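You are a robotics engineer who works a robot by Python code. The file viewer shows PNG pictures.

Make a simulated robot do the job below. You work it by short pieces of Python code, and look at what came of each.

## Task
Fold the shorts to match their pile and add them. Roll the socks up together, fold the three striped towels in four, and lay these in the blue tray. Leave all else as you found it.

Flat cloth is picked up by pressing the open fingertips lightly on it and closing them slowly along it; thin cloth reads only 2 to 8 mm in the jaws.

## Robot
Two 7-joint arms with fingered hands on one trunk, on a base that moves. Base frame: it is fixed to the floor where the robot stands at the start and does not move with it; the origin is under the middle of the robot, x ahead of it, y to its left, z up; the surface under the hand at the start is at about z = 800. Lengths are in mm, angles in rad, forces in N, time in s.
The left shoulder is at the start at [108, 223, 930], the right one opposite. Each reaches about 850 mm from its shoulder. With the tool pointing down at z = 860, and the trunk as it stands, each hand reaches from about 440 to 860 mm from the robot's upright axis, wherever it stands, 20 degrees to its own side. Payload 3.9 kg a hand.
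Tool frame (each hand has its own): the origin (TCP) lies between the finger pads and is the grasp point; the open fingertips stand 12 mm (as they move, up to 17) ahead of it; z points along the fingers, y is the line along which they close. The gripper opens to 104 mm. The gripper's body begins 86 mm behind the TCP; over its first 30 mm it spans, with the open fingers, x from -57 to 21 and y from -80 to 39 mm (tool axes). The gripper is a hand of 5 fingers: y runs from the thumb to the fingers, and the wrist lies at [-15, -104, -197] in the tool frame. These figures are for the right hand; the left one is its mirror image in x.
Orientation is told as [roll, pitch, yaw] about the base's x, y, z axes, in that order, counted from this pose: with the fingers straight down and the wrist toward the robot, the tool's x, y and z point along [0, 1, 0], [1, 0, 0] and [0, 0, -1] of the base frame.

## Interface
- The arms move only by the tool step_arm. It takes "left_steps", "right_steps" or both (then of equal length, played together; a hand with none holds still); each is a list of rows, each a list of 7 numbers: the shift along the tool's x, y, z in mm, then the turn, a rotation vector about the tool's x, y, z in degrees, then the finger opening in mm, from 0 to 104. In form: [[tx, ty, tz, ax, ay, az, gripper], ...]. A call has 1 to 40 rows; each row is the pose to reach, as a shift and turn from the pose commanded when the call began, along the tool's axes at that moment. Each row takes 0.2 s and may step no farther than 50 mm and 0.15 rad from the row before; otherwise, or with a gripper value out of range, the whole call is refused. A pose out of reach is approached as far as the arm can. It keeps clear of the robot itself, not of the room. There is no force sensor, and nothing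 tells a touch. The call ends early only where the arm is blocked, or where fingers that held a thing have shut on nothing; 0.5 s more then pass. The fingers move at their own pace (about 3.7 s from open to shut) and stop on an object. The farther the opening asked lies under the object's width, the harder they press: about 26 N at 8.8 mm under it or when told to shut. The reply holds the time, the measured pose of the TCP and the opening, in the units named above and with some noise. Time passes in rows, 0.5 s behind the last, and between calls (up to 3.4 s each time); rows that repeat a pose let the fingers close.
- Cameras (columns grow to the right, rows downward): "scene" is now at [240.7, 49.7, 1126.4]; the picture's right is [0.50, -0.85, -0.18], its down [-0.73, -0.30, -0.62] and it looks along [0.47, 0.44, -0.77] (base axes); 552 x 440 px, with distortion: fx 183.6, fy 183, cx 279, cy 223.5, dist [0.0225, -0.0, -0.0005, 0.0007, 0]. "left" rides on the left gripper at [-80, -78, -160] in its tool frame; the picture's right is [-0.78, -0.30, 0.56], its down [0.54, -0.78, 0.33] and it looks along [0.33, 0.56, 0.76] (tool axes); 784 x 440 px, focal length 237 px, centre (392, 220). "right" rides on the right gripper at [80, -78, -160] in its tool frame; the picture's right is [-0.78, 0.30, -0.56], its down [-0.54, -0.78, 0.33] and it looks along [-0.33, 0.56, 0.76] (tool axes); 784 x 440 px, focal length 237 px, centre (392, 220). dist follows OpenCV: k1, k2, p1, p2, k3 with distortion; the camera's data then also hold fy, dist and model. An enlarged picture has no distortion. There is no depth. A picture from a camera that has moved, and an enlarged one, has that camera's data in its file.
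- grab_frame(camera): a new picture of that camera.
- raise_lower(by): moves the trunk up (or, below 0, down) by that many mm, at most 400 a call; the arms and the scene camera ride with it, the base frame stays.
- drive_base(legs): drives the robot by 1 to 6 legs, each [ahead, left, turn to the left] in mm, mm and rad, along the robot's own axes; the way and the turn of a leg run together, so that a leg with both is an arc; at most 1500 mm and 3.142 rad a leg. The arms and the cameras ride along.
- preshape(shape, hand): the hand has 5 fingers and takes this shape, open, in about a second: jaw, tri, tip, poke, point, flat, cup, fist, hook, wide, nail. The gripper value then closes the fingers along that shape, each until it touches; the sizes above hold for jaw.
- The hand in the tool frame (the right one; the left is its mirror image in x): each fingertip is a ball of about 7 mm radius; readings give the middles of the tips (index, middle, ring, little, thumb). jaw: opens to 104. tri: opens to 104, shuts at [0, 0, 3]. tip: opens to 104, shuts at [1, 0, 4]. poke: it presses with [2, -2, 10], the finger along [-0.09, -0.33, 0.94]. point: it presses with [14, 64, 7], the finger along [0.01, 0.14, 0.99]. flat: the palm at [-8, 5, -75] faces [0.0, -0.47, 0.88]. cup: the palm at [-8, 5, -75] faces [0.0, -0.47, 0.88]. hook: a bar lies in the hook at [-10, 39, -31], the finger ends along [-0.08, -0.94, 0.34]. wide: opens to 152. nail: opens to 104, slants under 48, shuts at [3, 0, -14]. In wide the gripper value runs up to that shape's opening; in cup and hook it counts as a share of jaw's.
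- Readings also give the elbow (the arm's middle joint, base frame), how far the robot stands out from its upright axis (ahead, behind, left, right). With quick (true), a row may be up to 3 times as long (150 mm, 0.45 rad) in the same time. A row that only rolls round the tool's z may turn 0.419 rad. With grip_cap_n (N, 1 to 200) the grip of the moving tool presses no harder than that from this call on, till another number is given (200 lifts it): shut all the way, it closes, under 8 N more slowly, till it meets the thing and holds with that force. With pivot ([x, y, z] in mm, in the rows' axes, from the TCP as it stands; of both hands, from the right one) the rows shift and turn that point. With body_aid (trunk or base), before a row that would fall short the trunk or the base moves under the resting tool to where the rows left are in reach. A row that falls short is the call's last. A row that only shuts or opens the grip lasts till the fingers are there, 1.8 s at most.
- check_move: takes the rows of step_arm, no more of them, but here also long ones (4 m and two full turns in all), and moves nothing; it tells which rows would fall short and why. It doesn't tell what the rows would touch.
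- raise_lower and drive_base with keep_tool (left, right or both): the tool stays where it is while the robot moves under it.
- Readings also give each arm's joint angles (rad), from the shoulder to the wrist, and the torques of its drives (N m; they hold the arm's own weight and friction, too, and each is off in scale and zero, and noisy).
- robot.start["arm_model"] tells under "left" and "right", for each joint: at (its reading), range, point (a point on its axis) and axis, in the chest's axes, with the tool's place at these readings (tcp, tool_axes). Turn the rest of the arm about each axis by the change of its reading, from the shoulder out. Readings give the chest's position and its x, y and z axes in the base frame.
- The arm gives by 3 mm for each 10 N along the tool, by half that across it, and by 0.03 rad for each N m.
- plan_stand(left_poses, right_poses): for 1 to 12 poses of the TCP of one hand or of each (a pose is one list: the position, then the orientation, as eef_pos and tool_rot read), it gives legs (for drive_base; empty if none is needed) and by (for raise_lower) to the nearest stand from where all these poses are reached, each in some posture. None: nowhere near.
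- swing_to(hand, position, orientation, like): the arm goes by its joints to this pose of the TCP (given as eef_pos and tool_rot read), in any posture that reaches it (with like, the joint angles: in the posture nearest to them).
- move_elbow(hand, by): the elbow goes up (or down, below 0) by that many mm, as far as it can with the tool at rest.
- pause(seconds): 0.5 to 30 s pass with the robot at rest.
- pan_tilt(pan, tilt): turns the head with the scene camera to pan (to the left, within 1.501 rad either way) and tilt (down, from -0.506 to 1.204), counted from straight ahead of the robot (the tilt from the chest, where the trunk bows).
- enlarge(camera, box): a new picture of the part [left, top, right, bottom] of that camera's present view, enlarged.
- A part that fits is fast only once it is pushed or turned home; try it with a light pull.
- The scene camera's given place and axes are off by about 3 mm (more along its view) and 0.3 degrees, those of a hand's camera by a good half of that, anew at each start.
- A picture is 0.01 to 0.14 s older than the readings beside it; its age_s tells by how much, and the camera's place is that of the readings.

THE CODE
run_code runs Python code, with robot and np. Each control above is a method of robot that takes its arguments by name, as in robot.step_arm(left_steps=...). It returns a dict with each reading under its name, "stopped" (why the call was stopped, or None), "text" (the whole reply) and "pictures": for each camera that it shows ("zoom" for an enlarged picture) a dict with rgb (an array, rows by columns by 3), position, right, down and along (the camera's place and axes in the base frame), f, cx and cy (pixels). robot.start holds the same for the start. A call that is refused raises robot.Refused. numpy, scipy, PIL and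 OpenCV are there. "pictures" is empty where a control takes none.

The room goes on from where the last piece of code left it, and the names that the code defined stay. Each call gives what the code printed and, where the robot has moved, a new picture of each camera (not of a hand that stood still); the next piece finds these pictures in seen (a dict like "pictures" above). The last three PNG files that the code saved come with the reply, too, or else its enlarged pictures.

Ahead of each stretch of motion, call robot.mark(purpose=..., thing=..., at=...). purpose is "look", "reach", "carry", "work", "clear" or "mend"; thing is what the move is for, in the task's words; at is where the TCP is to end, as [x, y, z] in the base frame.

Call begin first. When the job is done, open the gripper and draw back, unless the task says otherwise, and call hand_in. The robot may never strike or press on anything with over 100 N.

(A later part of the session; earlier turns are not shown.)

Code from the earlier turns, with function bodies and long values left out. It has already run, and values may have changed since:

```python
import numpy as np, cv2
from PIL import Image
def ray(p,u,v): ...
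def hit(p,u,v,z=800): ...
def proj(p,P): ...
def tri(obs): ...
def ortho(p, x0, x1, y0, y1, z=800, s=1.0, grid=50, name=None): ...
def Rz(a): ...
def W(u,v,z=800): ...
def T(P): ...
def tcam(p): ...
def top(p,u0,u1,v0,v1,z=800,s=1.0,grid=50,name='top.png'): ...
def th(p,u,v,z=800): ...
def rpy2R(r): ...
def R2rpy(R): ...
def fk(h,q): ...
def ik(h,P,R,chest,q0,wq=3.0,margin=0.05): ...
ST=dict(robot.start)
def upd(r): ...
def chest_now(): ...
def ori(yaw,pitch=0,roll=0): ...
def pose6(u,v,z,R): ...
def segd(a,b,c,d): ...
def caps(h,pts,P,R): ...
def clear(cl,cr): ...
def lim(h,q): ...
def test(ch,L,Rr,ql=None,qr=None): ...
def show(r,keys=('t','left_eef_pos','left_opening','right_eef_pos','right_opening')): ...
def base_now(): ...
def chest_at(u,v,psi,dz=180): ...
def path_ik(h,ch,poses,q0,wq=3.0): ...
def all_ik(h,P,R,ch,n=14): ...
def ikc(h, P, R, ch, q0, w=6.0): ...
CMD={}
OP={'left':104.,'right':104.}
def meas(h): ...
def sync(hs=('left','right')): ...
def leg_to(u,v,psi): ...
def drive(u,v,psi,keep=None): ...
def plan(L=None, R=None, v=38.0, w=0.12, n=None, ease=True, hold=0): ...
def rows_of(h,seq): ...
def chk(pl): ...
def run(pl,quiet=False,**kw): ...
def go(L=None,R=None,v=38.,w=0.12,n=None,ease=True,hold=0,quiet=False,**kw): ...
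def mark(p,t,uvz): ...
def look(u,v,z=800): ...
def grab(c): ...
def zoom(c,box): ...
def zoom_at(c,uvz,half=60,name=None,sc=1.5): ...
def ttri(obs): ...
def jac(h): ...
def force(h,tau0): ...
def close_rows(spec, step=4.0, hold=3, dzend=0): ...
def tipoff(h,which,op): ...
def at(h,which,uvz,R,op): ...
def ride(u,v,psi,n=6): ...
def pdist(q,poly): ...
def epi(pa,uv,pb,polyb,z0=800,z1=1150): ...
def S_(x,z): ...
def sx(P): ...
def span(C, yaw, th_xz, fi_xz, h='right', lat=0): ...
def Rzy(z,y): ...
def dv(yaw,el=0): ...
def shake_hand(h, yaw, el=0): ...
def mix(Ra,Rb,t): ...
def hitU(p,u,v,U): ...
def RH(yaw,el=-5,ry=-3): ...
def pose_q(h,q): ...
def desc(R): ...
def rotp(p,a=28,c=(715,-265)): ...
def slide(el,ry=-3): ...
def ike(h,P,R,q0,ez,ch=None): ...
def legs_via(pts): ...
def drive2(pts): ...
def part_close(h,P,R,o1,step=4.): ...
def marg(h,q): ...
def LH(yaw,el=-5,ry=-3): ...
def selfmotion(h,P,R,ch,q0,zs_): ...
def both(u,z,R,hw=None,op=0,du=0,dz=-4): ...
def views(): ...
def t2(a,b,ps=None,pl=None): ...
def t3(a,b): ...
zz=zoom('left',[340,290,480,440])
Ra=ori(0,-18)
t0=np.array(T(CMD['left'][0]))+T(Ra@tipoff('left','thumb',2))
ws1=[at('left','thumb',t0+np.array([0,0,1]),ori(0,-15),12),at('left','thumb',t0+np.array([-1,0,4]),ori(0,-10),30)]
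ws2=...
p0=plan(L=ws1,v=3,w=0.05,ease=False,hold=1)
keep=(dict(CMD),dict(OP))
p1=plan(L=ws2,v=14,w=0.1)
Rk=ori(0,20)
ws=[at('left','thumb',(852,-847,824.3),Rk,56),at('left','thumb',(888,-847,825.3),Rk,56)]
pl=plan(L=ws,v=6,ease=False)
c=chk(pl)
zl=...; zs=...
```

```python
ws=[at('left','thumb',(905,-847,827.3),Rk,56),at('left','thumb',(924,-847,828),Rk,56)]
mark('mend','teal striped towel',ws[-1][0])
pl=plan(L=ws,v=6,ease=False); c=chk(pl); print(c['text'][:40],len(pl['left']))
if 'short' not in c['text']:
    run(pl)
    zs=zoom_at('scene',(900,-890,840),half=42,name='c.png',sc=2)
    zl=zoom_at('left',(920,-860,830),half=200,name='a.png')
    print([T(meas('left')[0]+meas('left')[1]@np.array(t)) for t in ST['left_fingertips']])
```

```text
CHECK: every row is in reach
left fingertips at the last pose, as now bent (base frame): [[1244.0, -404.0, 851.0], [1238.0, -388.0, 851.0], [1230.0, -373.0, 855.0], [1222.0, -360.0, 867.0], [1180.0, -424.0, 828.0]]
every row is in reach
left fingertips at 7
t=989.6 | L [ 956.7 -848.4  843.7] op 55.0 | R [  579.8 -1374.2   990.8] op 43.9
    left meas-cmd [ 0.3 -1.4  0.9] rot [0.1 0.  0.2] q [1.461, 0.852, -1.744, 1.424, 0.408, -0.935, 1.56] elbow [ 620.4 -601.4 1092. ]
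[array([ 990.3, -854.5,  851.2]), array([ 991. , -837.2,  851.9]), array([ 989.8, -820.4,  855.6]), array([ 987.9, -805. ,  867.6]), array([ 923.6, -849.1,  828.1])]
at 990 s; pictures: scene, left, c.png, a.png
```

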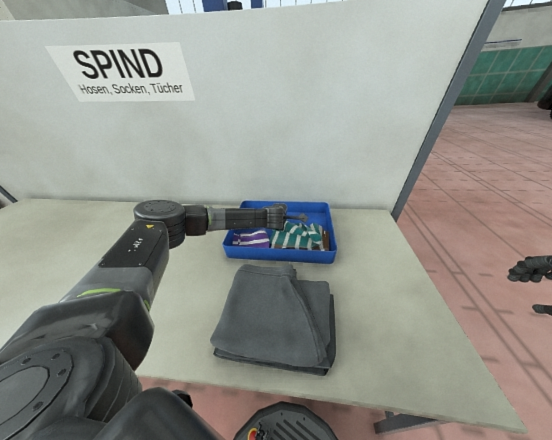

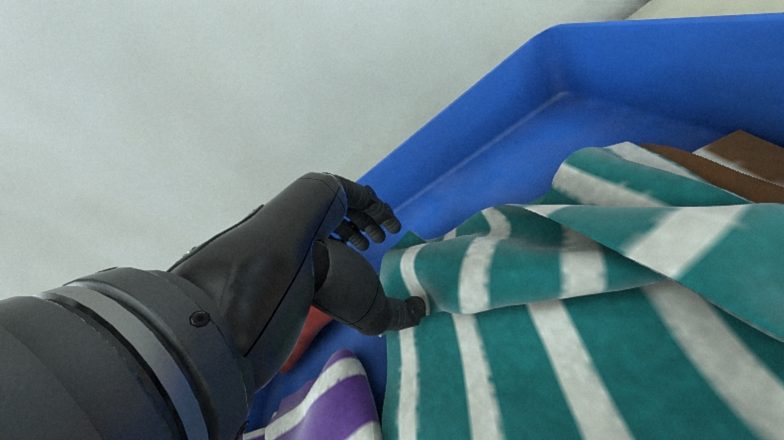

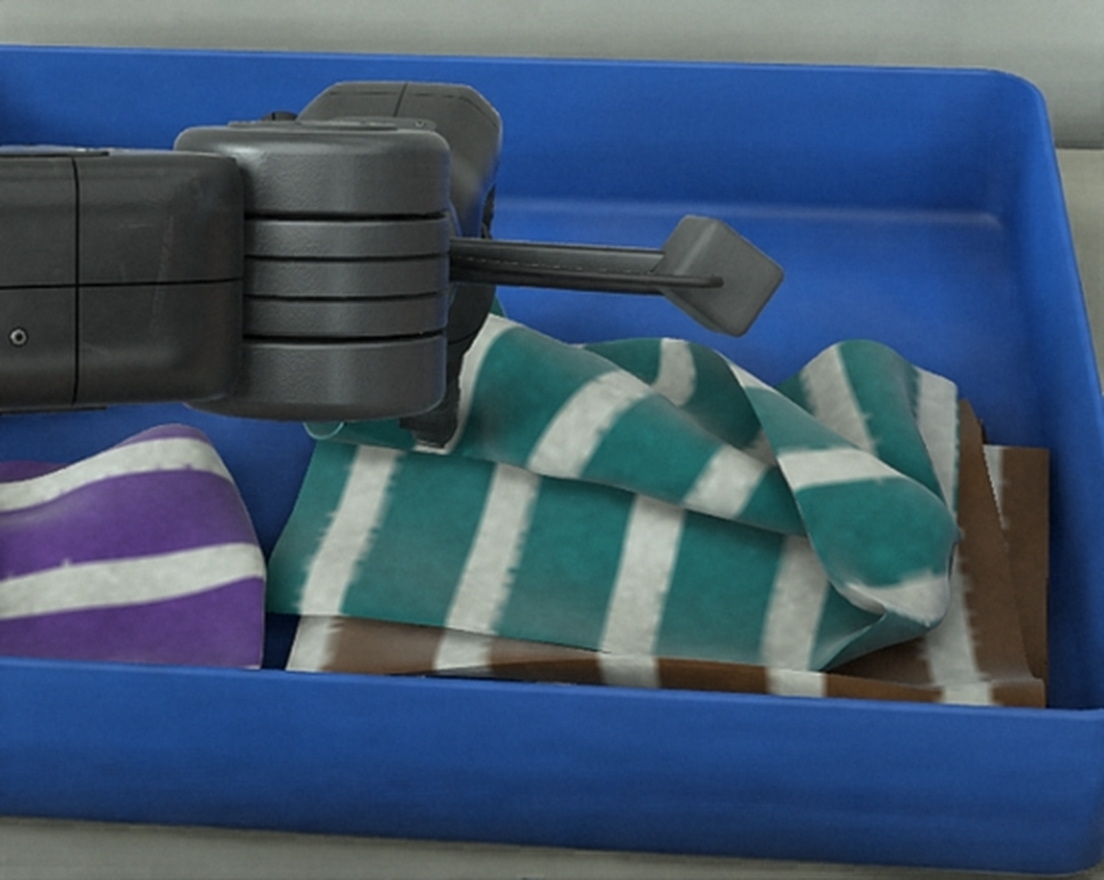

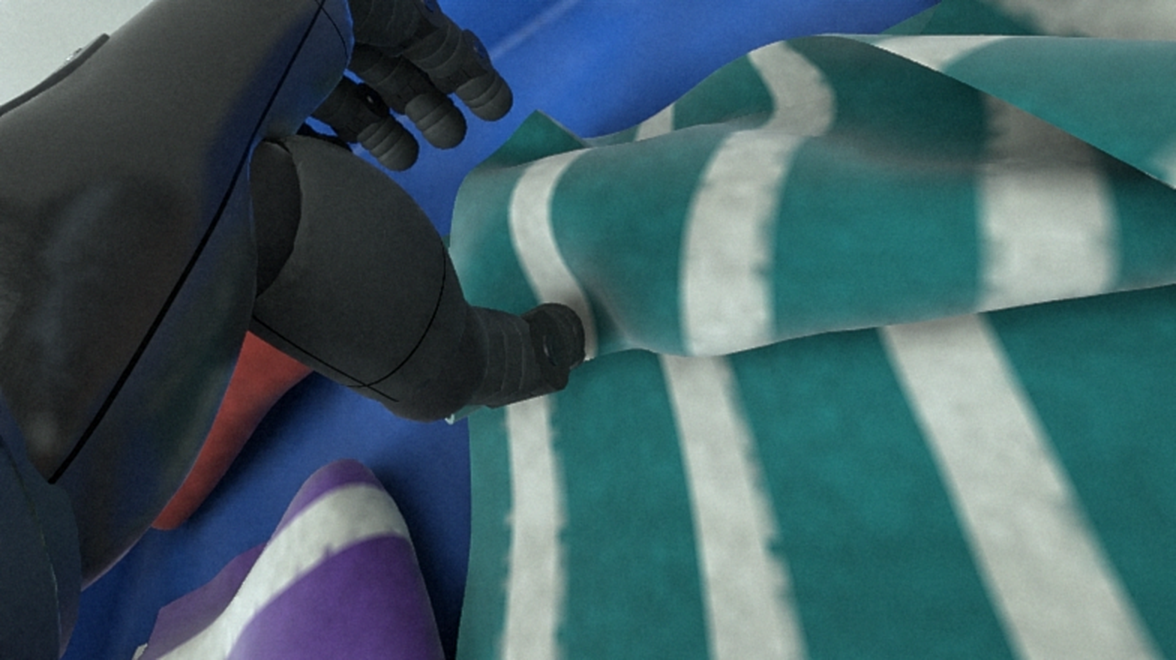

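```python
ws=[at('left','thumb',(918,-847,850),ori(0,16),56),((935,-850,905),ori(-8,2),50),((945,-850,945),ori(-22,-12),46)]
mark('mend','teal striped towel',ws[-1][0])
pl=plan(L=ws,v=14,w=0.1); c=chk(pl); print(c['text'][:40],len(pl['left']))
if 'short' not in c['text']:
    run(pl)
    zs=zoom_at('scene',(900,-900,830),half=42,name='c.png',sc=2)
    zl=zoom_at('left',(910,-900,825),half=220,name='a.png')
    top(zs,780,1040,-1070,-760,z=822,s=3.2,name='b.png')
```

```text
CHECK: every row is in reach
left fingertips at the last pose, as now bent (base frame): [[1234.0, -424.0, 935.0], [1234.0, -407.0, 934.0], [1235.0, -390.0, 938.0], [1239.0, -375.0, 950.0], [1165.0, -419.0, 950.0]]
every row is in reach
left fingertips at 11
t=992.3 | L [ 944.8 -851.7  945.5] op 46.6 | R [  579.9 -1374.4   990. ] op 43.9
    left meas-cmd [-0.2 -1.7  0.5] rot [-0.   0.2 -0.1] q [1.707, 0.705, -1.62, 0.932, 1.499, -1.175, 0.278] elbow [ 638.3 -649.1 1153. ]
at 992 s; pictures: scene, left, c.png, a.png, b.png
```

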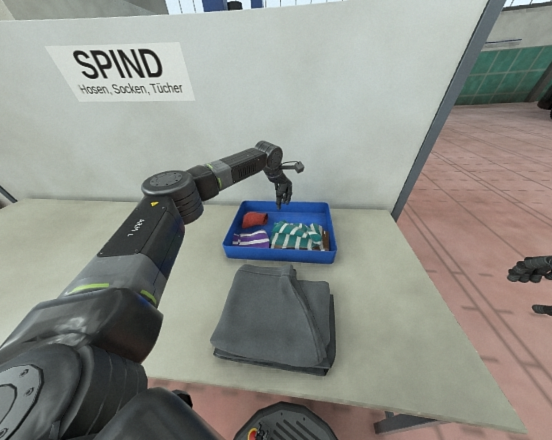

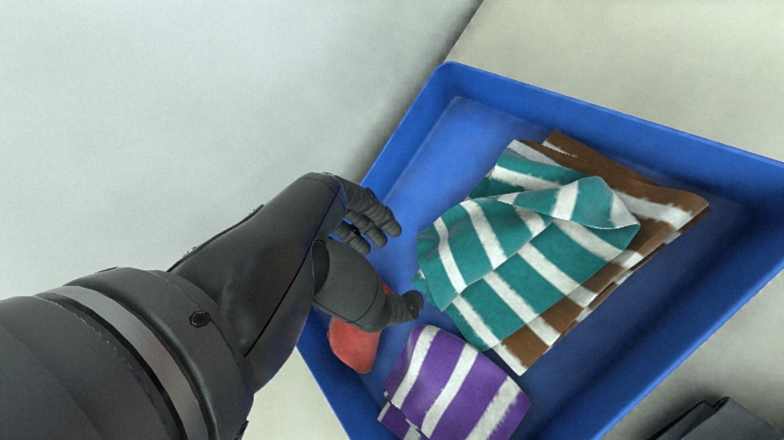

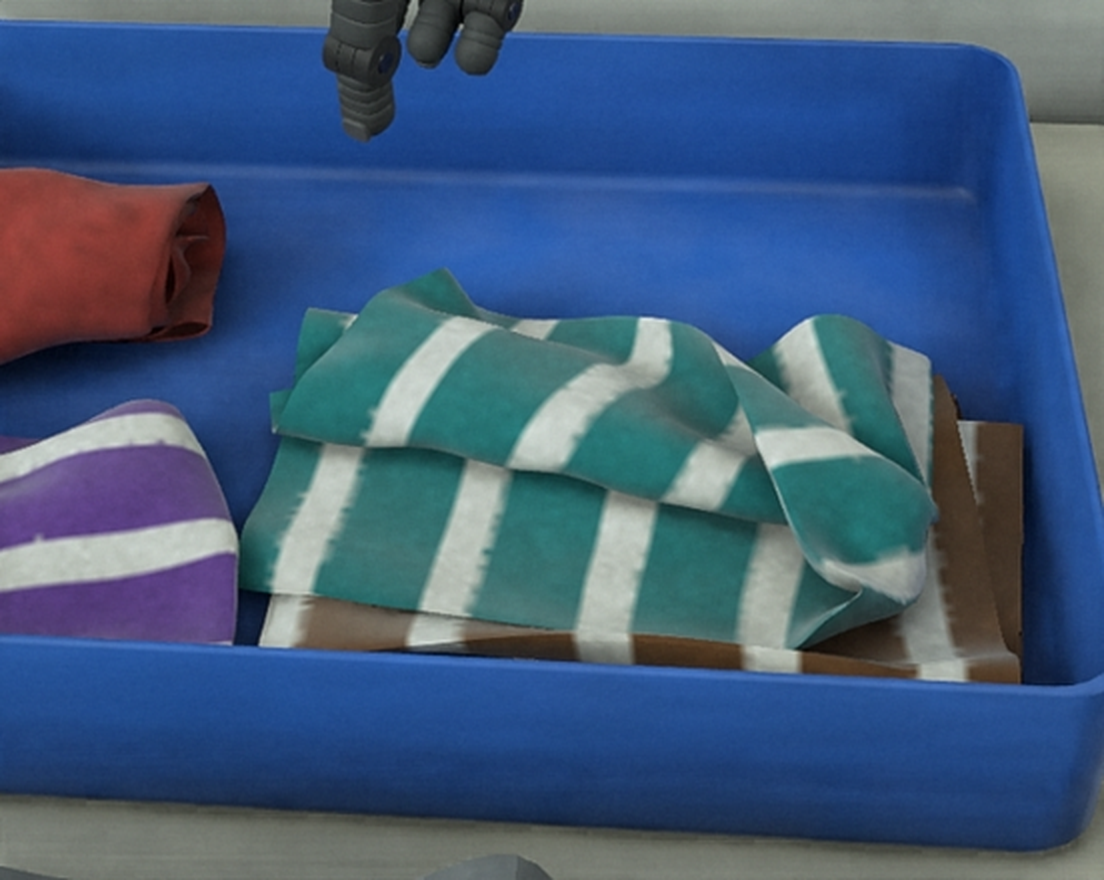

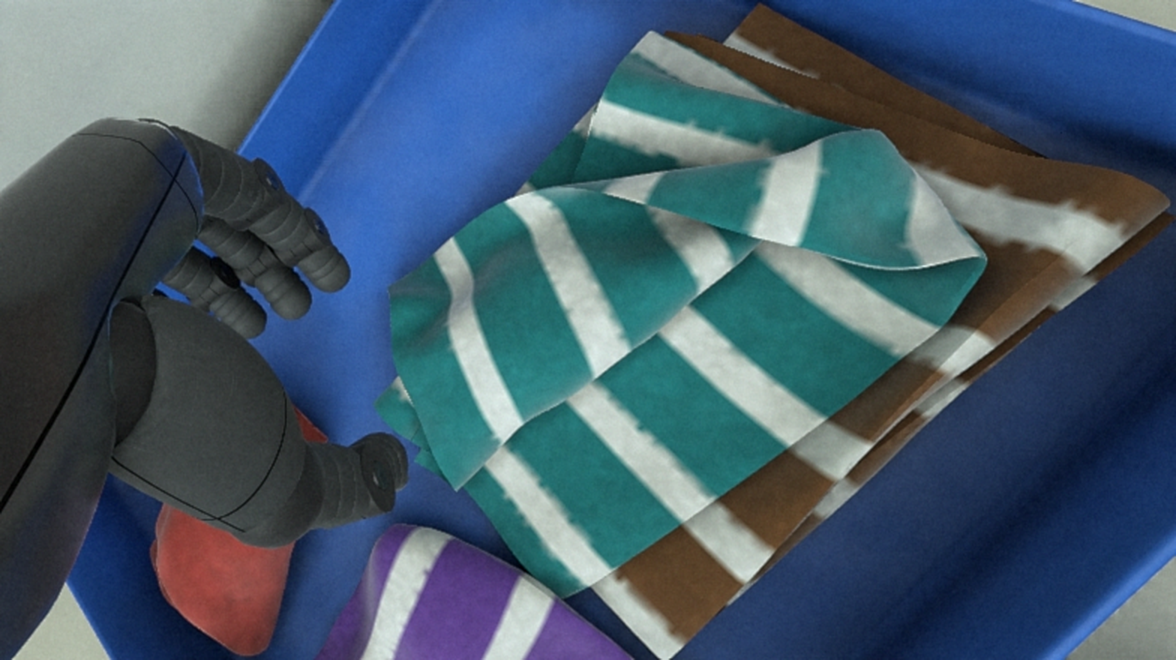

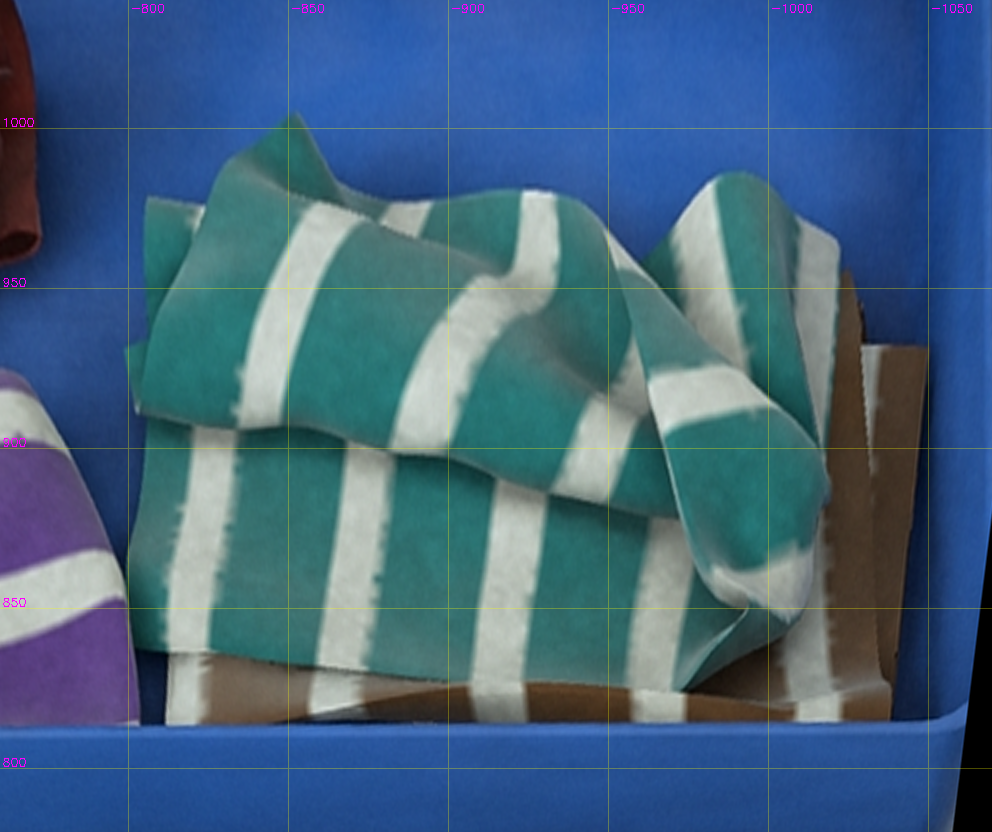

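```python
zs=zoom_at('scene',(945,-845,830),half=20,name='c.png',sc=2)
zl=zoom_at('left',(945,-845,830),half=75,name='a.png')
```

```text
at 992 s; pictures: c.png, a.png
```

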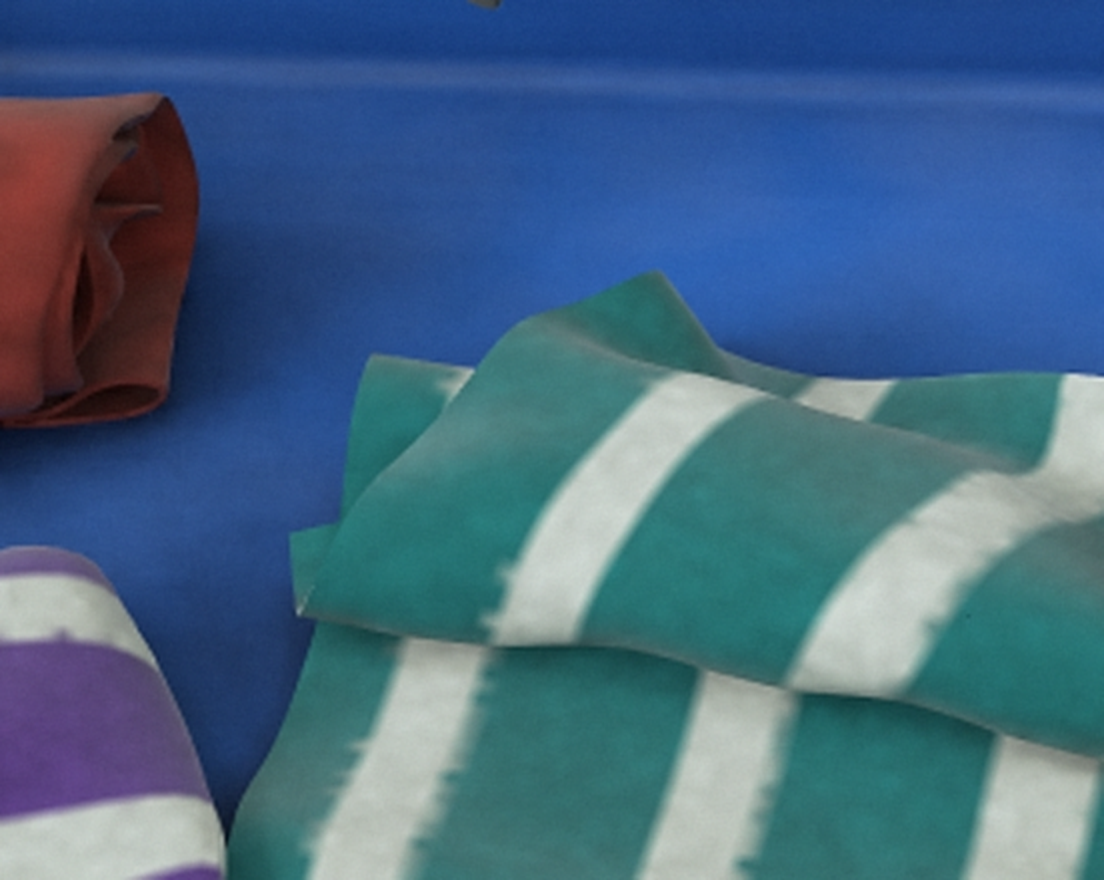

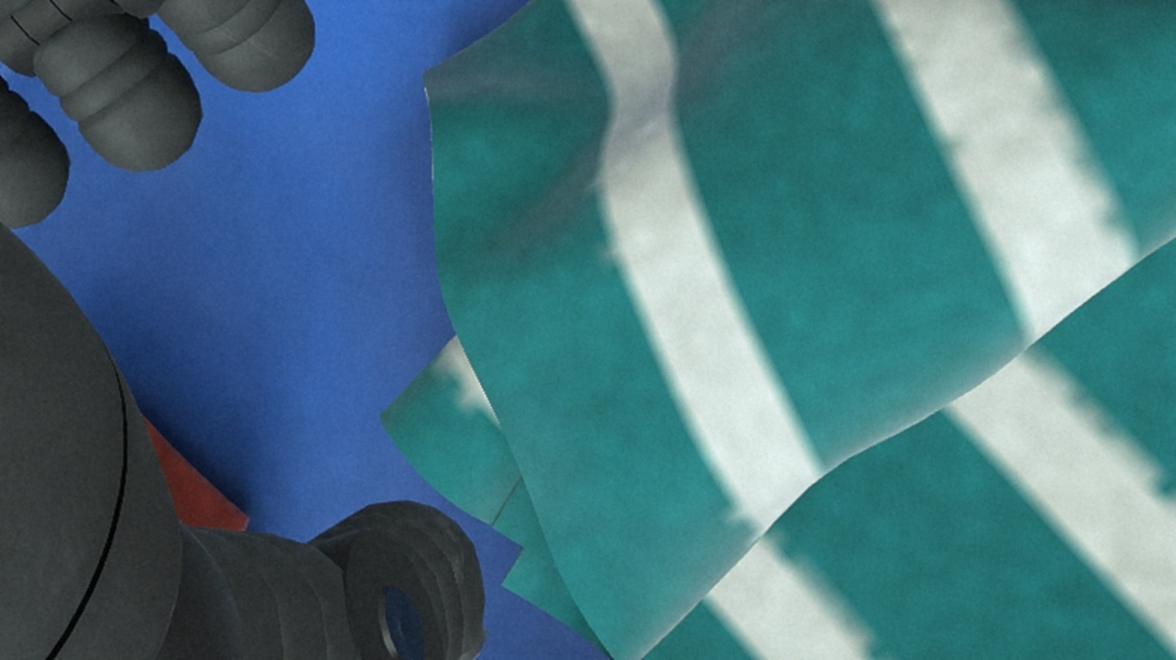

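```python
for k,(a,b) in {'N':((657,271),(424,73)),'lower far':((372,355),(381,415)),'F inner':((290,534),(502,584)),'nose st1 r':((577,643),(825,472)),'nose st2 l':((790,688),(1030,343)),'edge hump':((525,319),(447,305)),'edge hump2':((470,378),(490,405))}.items(): print(k,*t3(a,b))
# profile of stripe 1's left boundary: match the two curves by the least ray distance
cs=[(492,642),(515,578),(550,505),(590,452),(630,408),(672,372)]
cl=np.array([(760,535),(730,502),(690,440),(650,360),(618,265),(602,180),(610,100),(592,45),(567,0)],float)
cl=np.array([cl[i]+(cl[i+1]-cl[i])*t for i in range(len(cl)-1) for t in np.linspace(0,1,10)])
for a in cs:
    rs=[t3(a,b) for b in cl]; i=int(np.argmin([r[1].sum() for r in rs])); print(a,rs[i],cl[i].round())
print('F top',th(zl,492/1.5,523/1.5,822))
```

```text
N [ 995.3 -856.5  828.3] [2.9 2.9]
lower far [ 964.2 -810.2  832.5] [1.6 1.6]
F inner [ 935.3 -799.1  817.4] [1.2 1.2]
nose st1 r [ 907.3 -849.4  821.6] [1.3 1.3]
nose st2 l [ 896.6 -883.8  824. ] [1.3 1.3]
edge hump [ 962.9 -835.4  843. ] [0.6 0.6]
edge hump2 [ 948.3 -827.9  841.8] [0.6 0.6]
(492, 642) (array([ 909. , -835.2,  819.5]), array([0.9, 0.9])) [760. 535.]
(515, 578) (array([ 907.3, -839.3,  835. ]), array([0.7, 0.7])) [760. 535.]
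(550, 505) (array([ 914. , -843.8,  844.9]), array([0., 0.])) [721. 488.]
(590, 452) (array([ 927.7, -848.8,  844.6]), array([0., 0.])) [668. 396.]
(630, 408) (array([ 938. , -854.5,  845.5]), array([0.1, 0.1])) [636. 318.]
(672, 372) (array([ 945.3, -860.4,  847.4]), array([0.2, 0.2])) [616. 256.]
F top [ 941.3 -808.3  822. ]
at 992 s; pictures: none, as the robot has not moved
```

```python
Rg=ori(-9,5)
ws=[at('left','thumb',(897,-841,875),Rg,62),at('left','thumb',(896,-841,830.5),Rg,62)]
mark('mend','teal striped towel',ws[-1][0])
p0=plan(L=ws,v=14,w=0.1)
keep=(dict(CMD),dict(OP)); CMD['left']=p0['left'][-1][:2]; OP['left']=62
ws2=[at('left','thumb',(899,-841,831),ori(-9,7),34),at('left','thumb',(904,-842,833),ori(-9,6),14),at('left','thumb',(907,-842,834),ori(-9,4),0)]
p1=plan(L=ws2,n=14,ease=False,hold=3)
CMD.update(keep[0]); OP.update(keep[1])
print(np.round([x[2] for x in p1['left']]))
pl={'left':p0['left']+p1['left']}; c=chk(pl); print(c['text'][:40],len(pl['left']))
if 'short' not in c['text']:
    run(pl)
    zs=zoom_at('scene',(920,-870,835),half=35,name='c.png',sc=2)
    zl=zoom_at('left',(925,-860,835),half=140,name='a.png')
    print(ST['left_fingertips'])
```

```text
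[56. 50. 44. 38. 33. 28. 24. 20. 15. 12.  9.  6.  3.  0.  0.  0.  0.]
CHECK: every row is in reach
left fingertips at the last pose, as now bent (base frame): [[1202.0, -422.0, 836.0], [1197.0, -406.0, 836.0], [1193.0, -390.0, 840.0], [1190.0, -375.0, 852.0], [1140.0, -431.0, 833.0]]
every row is in reach
left fingertips at 27
t=998.2 | L [ 914.6 -844.3  838.5] op 9.2 | R [  579.8 -1374.2   990.2] op 43.9
    left meas-cmd [ 0.4 -1.2  1.2] rot [-0.1 -0.2 -0. ] q [1.536, 0.915, -1.751, 1.449, 0.873, -0.871, 1.127] elbow [ 615.2 -583.  1110. ]
[[-5.3, 11.3, 3.8], [11.0, 10.9, 3.9], [28.7, 6.0, -0.2], [43.0, 7.9, -12.0], [-0.8, -9.3, 1.2]]
at 998 s; pictures: scene, left, c.png, a.png
```

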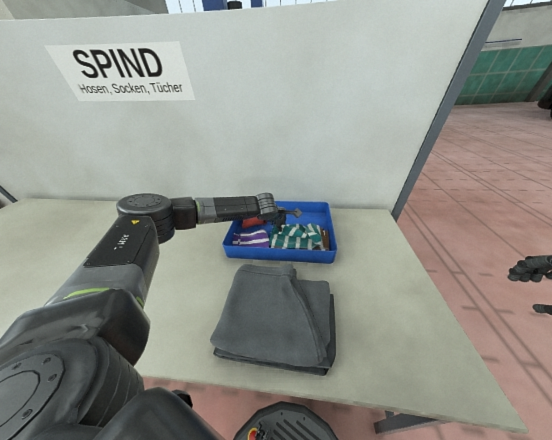

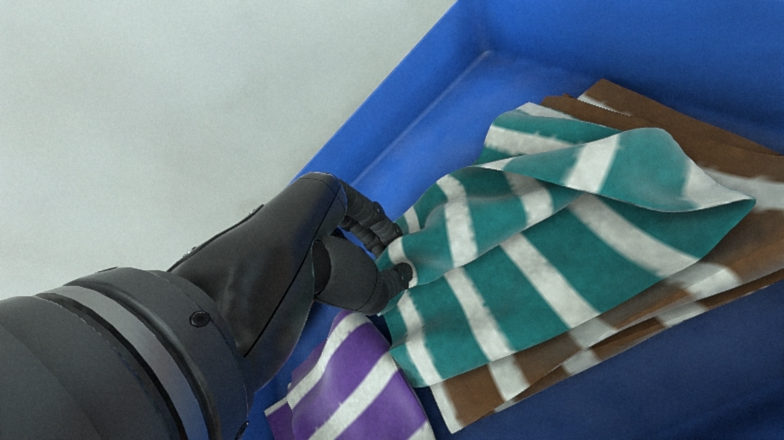

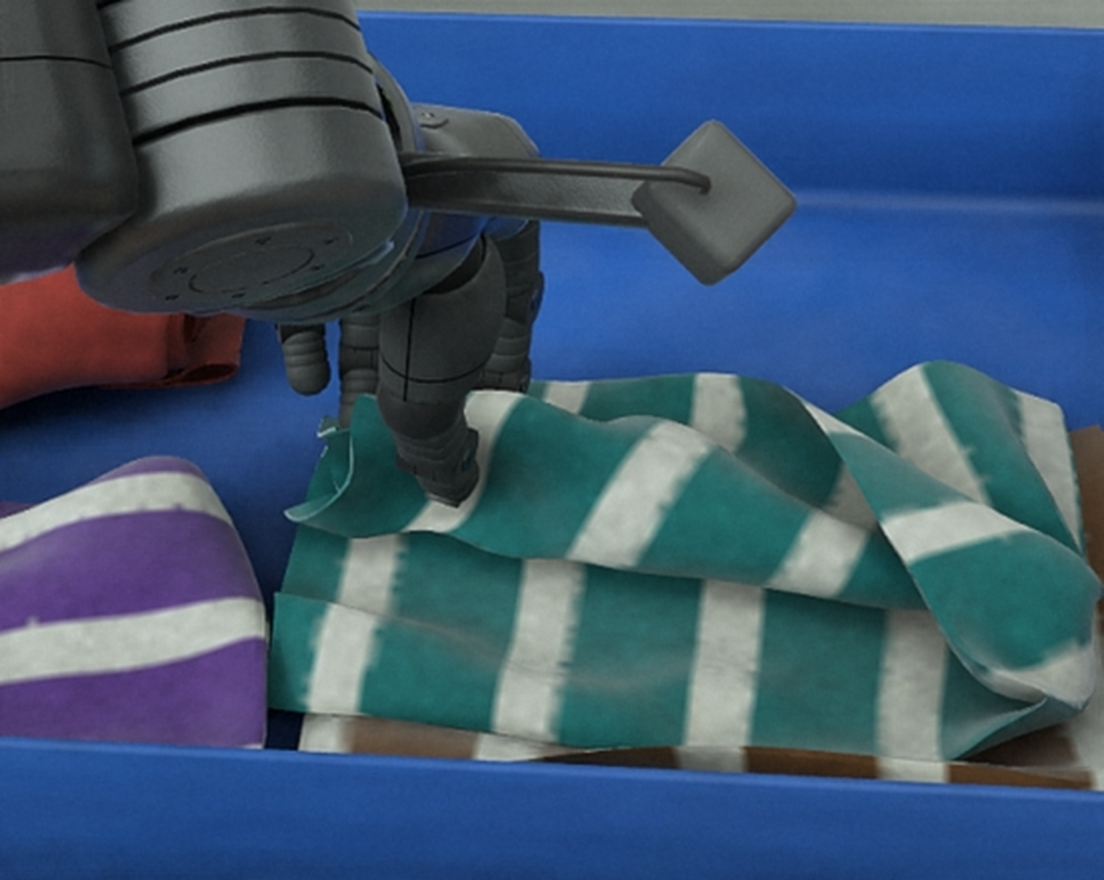

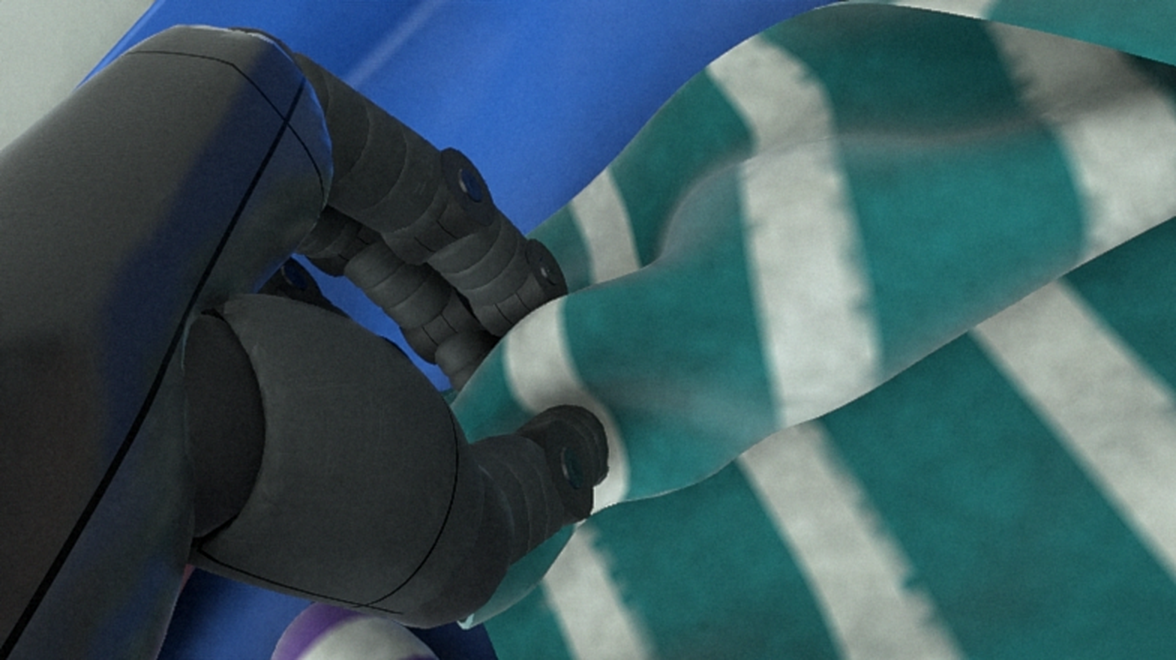

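```python
P=np.array(T(CMD['left'][0]))
mark('mend','teal striped towel',tuple(P+[10,0,32]))
run(plan(L=[(tuple(P+[3,0,16]),ori(-9,0),0),(tuple(P+[10,0,32]),ori(-9,-5),0)],v=7))
zs=zoom_at('scene',(920,-850,840),half=26,name='c.png',sc=2)
zl=zoom_at('left',(925,-850,840),half=140,name='a.png')
print(ST['left_fingertips'])
```

```text
t=1000.2 | L [ 924.2 -845.1  869.7] op 6.7 | R [  579.9 -1374.1   990.2] op 43.9
    left meas-cmd [ 0.  -2.   0.4] rot [-0.1 -0.1  0. ] q [1.62, 0.84, -1.733, 1.269, 1.197, -0.984, 0.845] elbow [ 625.7 -606.9 1128. ]
[[-6.3, 9.6, 4.9], [11.4, 9.7, 4.0], [28.9, 5.0, 1.1], [42.8, 6.4, -12.0], [-1.3, -8.7, 2.5]]
at 1000 s; pictures: scene, left, c.png, a.png
```

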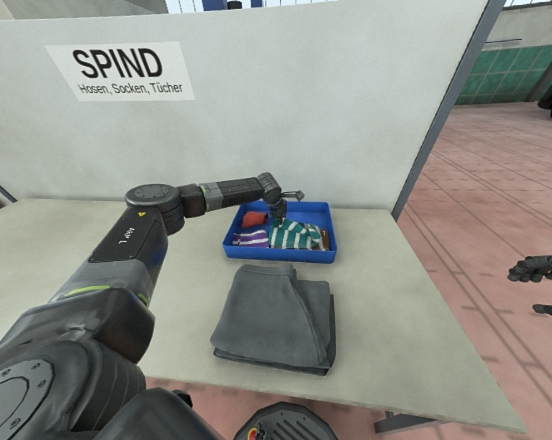

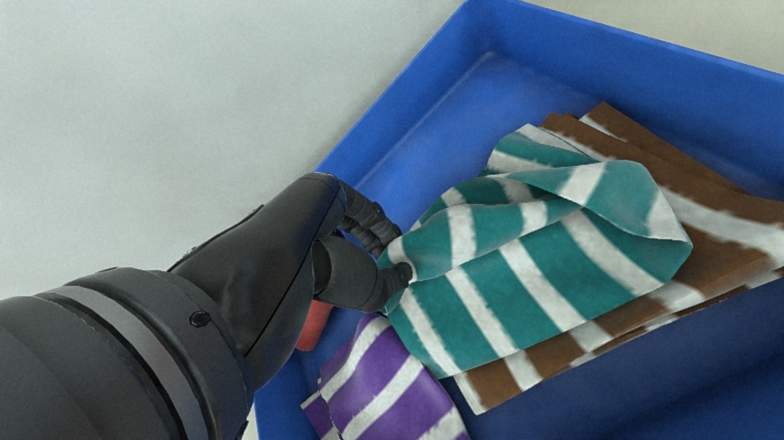

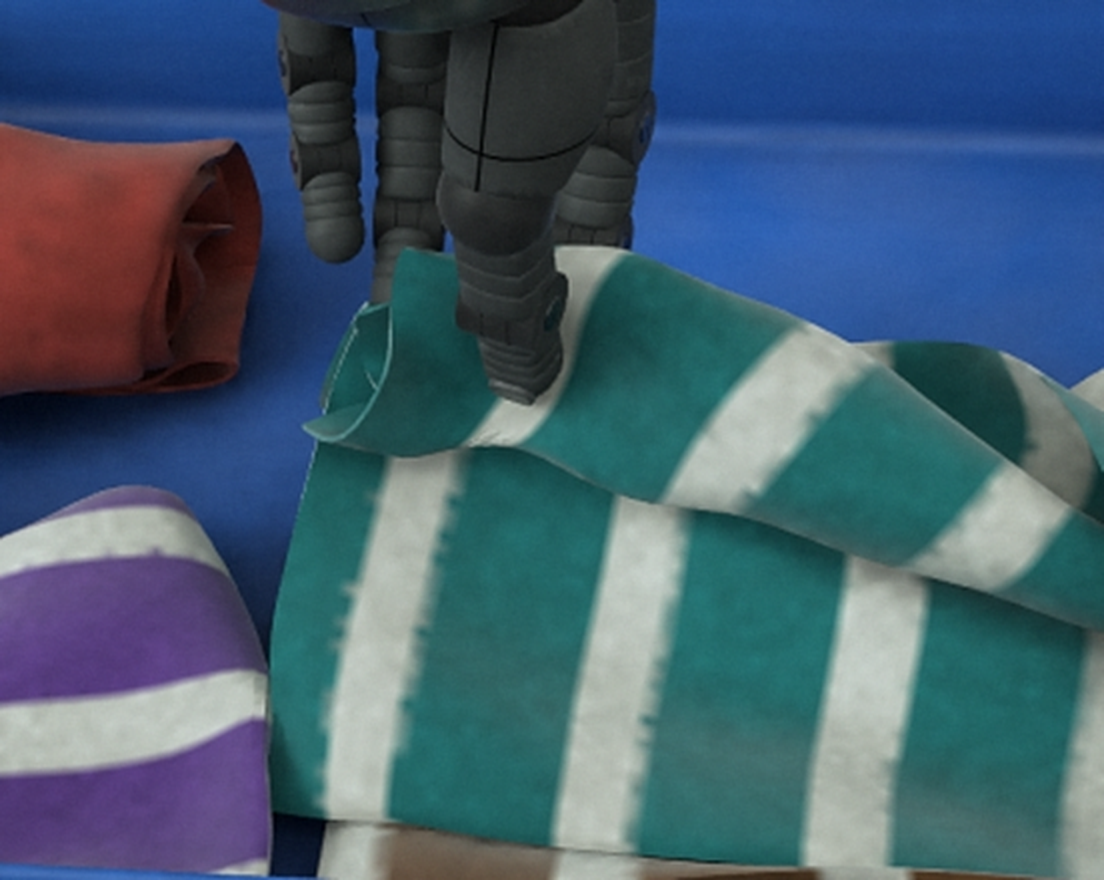

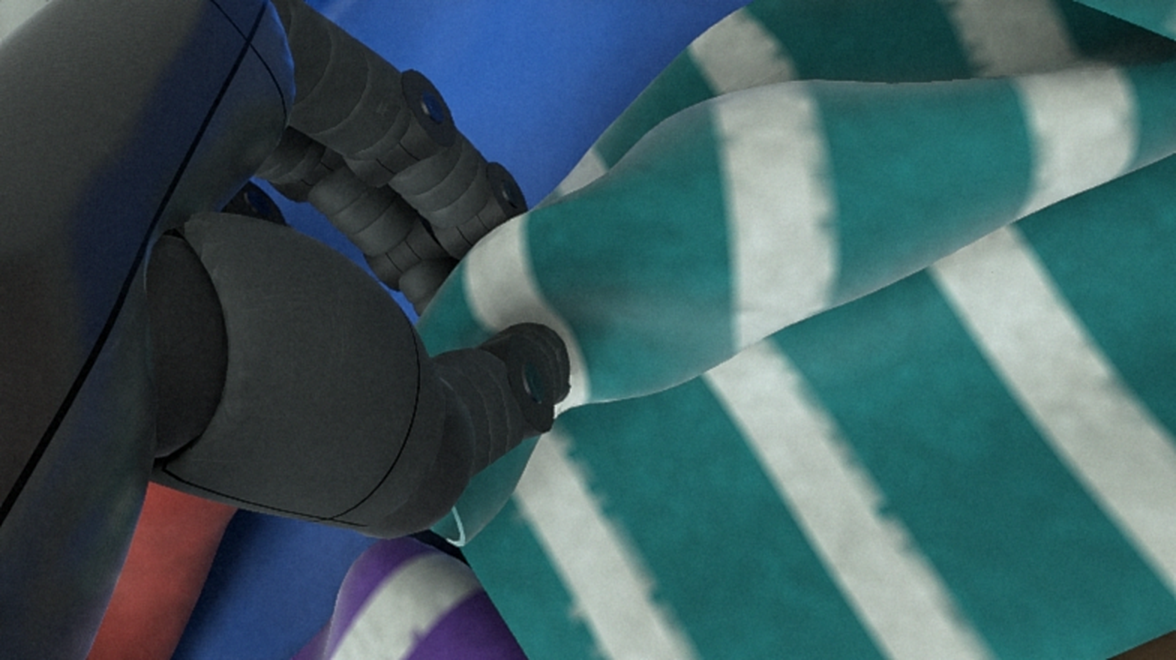

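```python
acc=[]
for i in range(4):
    z_=zoom_at('scene',(922,-815,858),half=11); acc.append(z_['rgb'].astype(float))
a=np.mean(acc,0); a=np.clip((a/255)**0.7*330-25,0,255).astype(np.uint8)
Image.fromarray(a).resize((1104,886),Image.LANCZOS).save('c.png')
```

```text
at 1000 s; pictures: c.png
```

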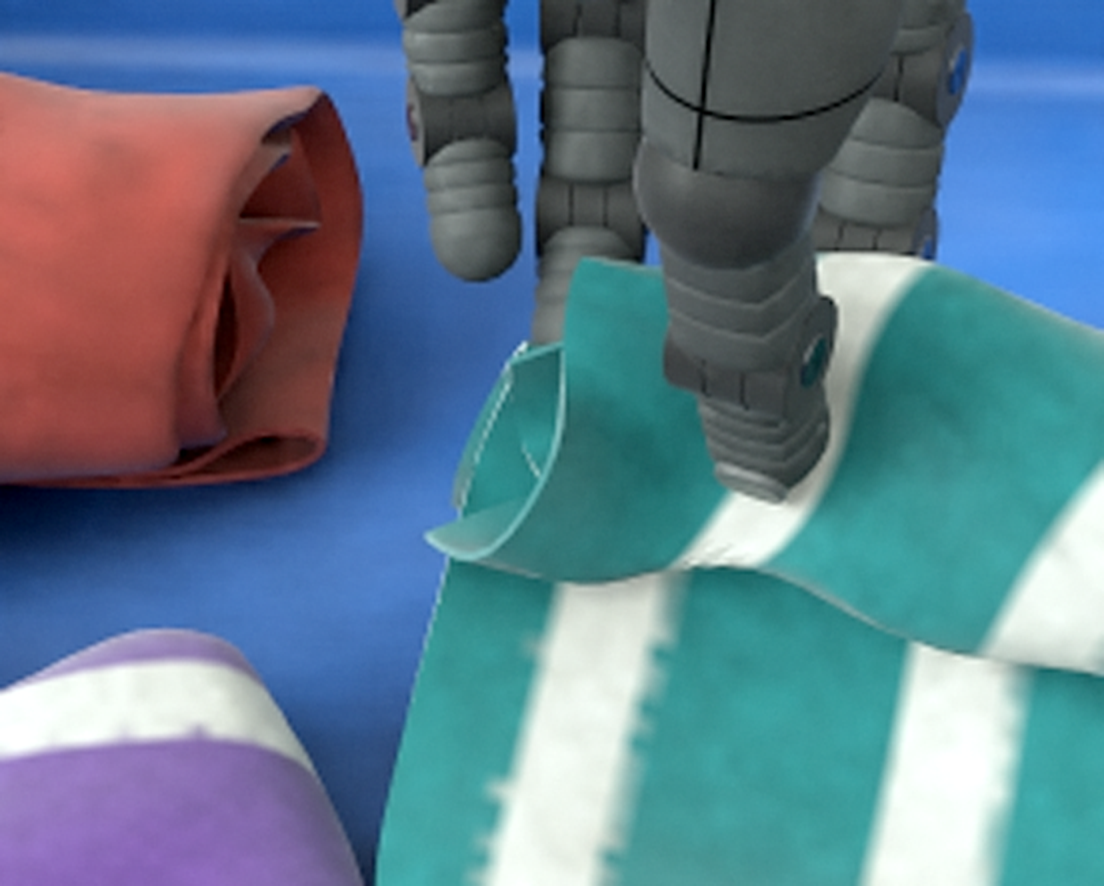

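```python
ws=[((952,-847,860),ori(-9,-12),0),((972,-849,839),ori(-9,-18),0)]
mark('mend','teal striped towel',ws[-1][0])
pl=plan(L=ws,v=8,w=0.08); c=chk(pl); print(c['text'][:40],len(pl['left']))
if 'short' not in c['text']:
    run(pl)
    zs=zoom_at('scene',(920,-890,835),half=38,name='c.png',sc=2)
    zl=zoom_at('left',(930,-880,830),half=220,name='a.png')
    print(ST['left_fingertips'])
```

```text
CHECK: every row is in reach
left fingertips at the last pose, as now bent (base frame): [[1235.0, -411.0, 833.0], [1231.0, -394.0, 833.0], [1223.0, -379.0, 837.0], [1225.0, -364.0, 849.0], [1218.0, -410.0, 840.0]]
every row is in reach
left fingertips at 10
t=1002.8 | L [ 972.6 -851.   839.7] op 6.7 | R [  579.5 -1374.4   990.3] op 43.9
    left meas-cmd [ 0.6 -2.   0.7] rot [-0.1 -0.   0. ] q [1.52, 0.372, -1.585, 0.265, 1.546, -1.117, 0.164] elbow [ 644.1 -756.7 1098. ]
[[-6.3, 9.6, 4.9], [10.1, 8.7, 4.3], [28.9, 5.0, 1.1], [42.8, 6.4, -12.0], [-1.3, -8.7, 2.5]]
at 1003 s; pictures: scene, left, c.png, a.png
```

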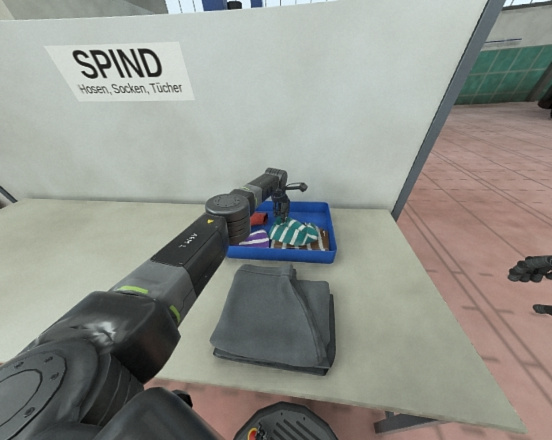

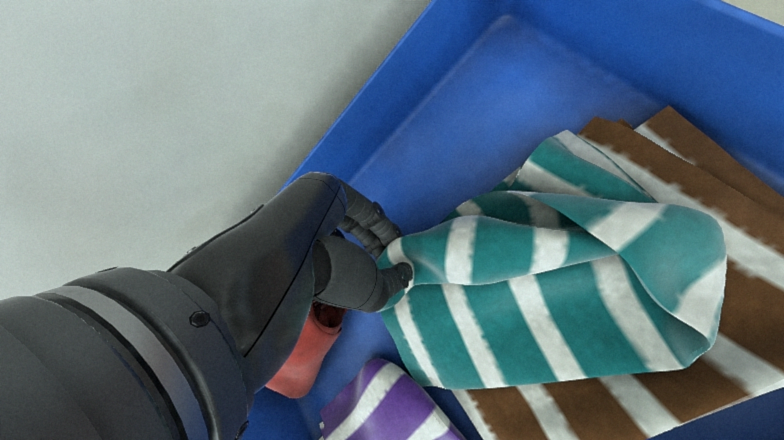

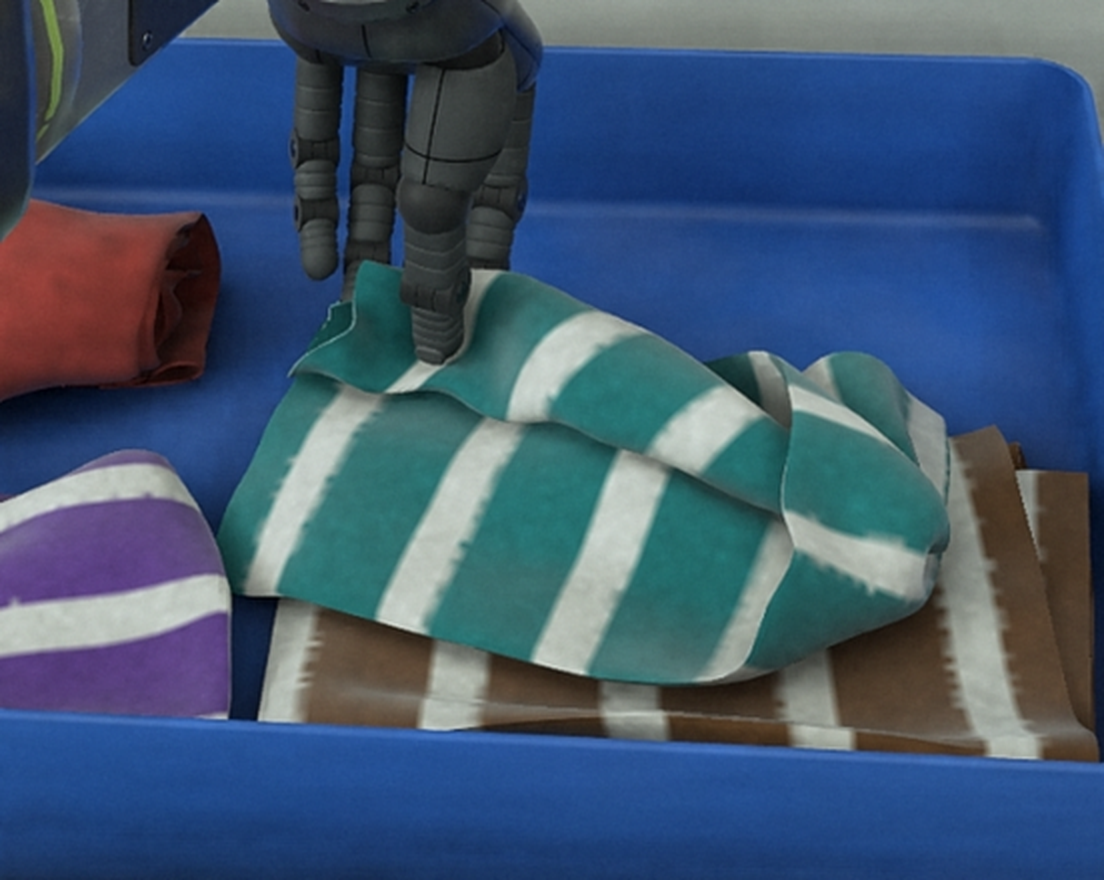

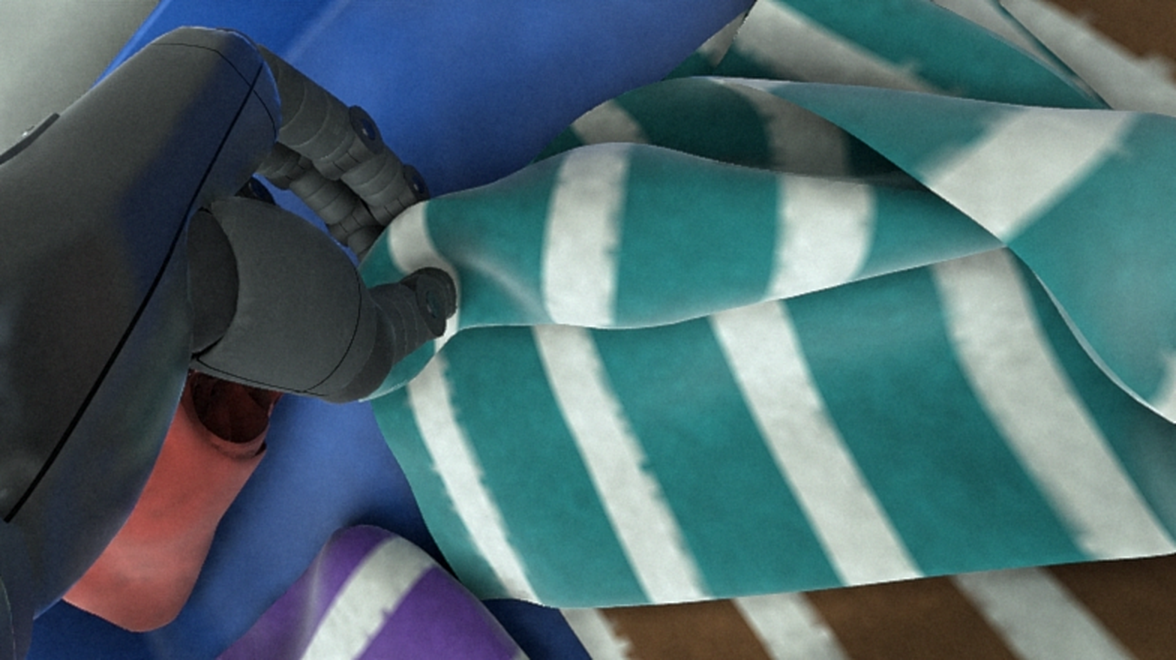

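```python
Ra=ori(-9,-18)
t0=np.array(T(CMD['left'][0]))+T(Ra@tipoff('left','thumb',6)); print(t0)
ws1=[at('left','thumb',t0+np.array([0,0,0]),ori(-9,-14),16),at('left','thumb',t0+np.array([2,0,1]),ori(-9,-6),34)]
ws2=[((985,-852,872),ori(-9,-4),36),((975,-865,915),ori(-14,-8),38),((955,-875,945),ori(-22,-12),40)]
mark('mend','teal striped towel',ws2[-1][0])
p0=plan(L=ws1,v=2.5,w=0.05,ease=False,hold=1)
keep=(dict(CMD),dict(OP)); CMD['left']=p0['left'][-1][:2]; OP['left']=34
p1=plan(L=ws2,v=16,w=0.1)
CMD.update(keep[0]); OP.update(keep[1])
pl={'left':p0['left']+p1['left']}; c=chk(pl); print(c['text'][:40],len(pl['left']))
if 'short' not in c['text']:
    run(pl)
    zs=zoom_at('scene',(920,-890,830),half=38,name='c.png',sc=2)
    zl=zoom_at('left',(930,-900,825),half=190,name='a.png')
    top(zs,780,1060,-1070,-760,z=822,s=3.0,name='b.png')
```

```text
[ 961.3 -847.3  839.6]
CHECK: every row is in reach
left fingertips at the last pose, as now bent (base frame): [[1229.0, -444.0, 939.0], [1228.0, -427.0, 940.0], [1224.0, -410.0, 943.0], [1228.0, -396.0, 956.0], [1212.0, -439.0, 945.0]]
every row is in reach
left fingertips at 18
t=1006.9 | L [ 955.  -876.6  945.8] op 39.7 | R [  579.8 -1374.3   990.2] op 43.9
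    left meas-cmd [ 0.  -1.6  0.8] rot [ 0.1  0.  -0.3] q [1.703, 0.609, -1.613, 0.812, 1.508, -1.175, 0.248] elbow [ 643.9 -679.7 1152. ]
at 1007 s; pictures: scene, left, c.png, a.png, b.png
```

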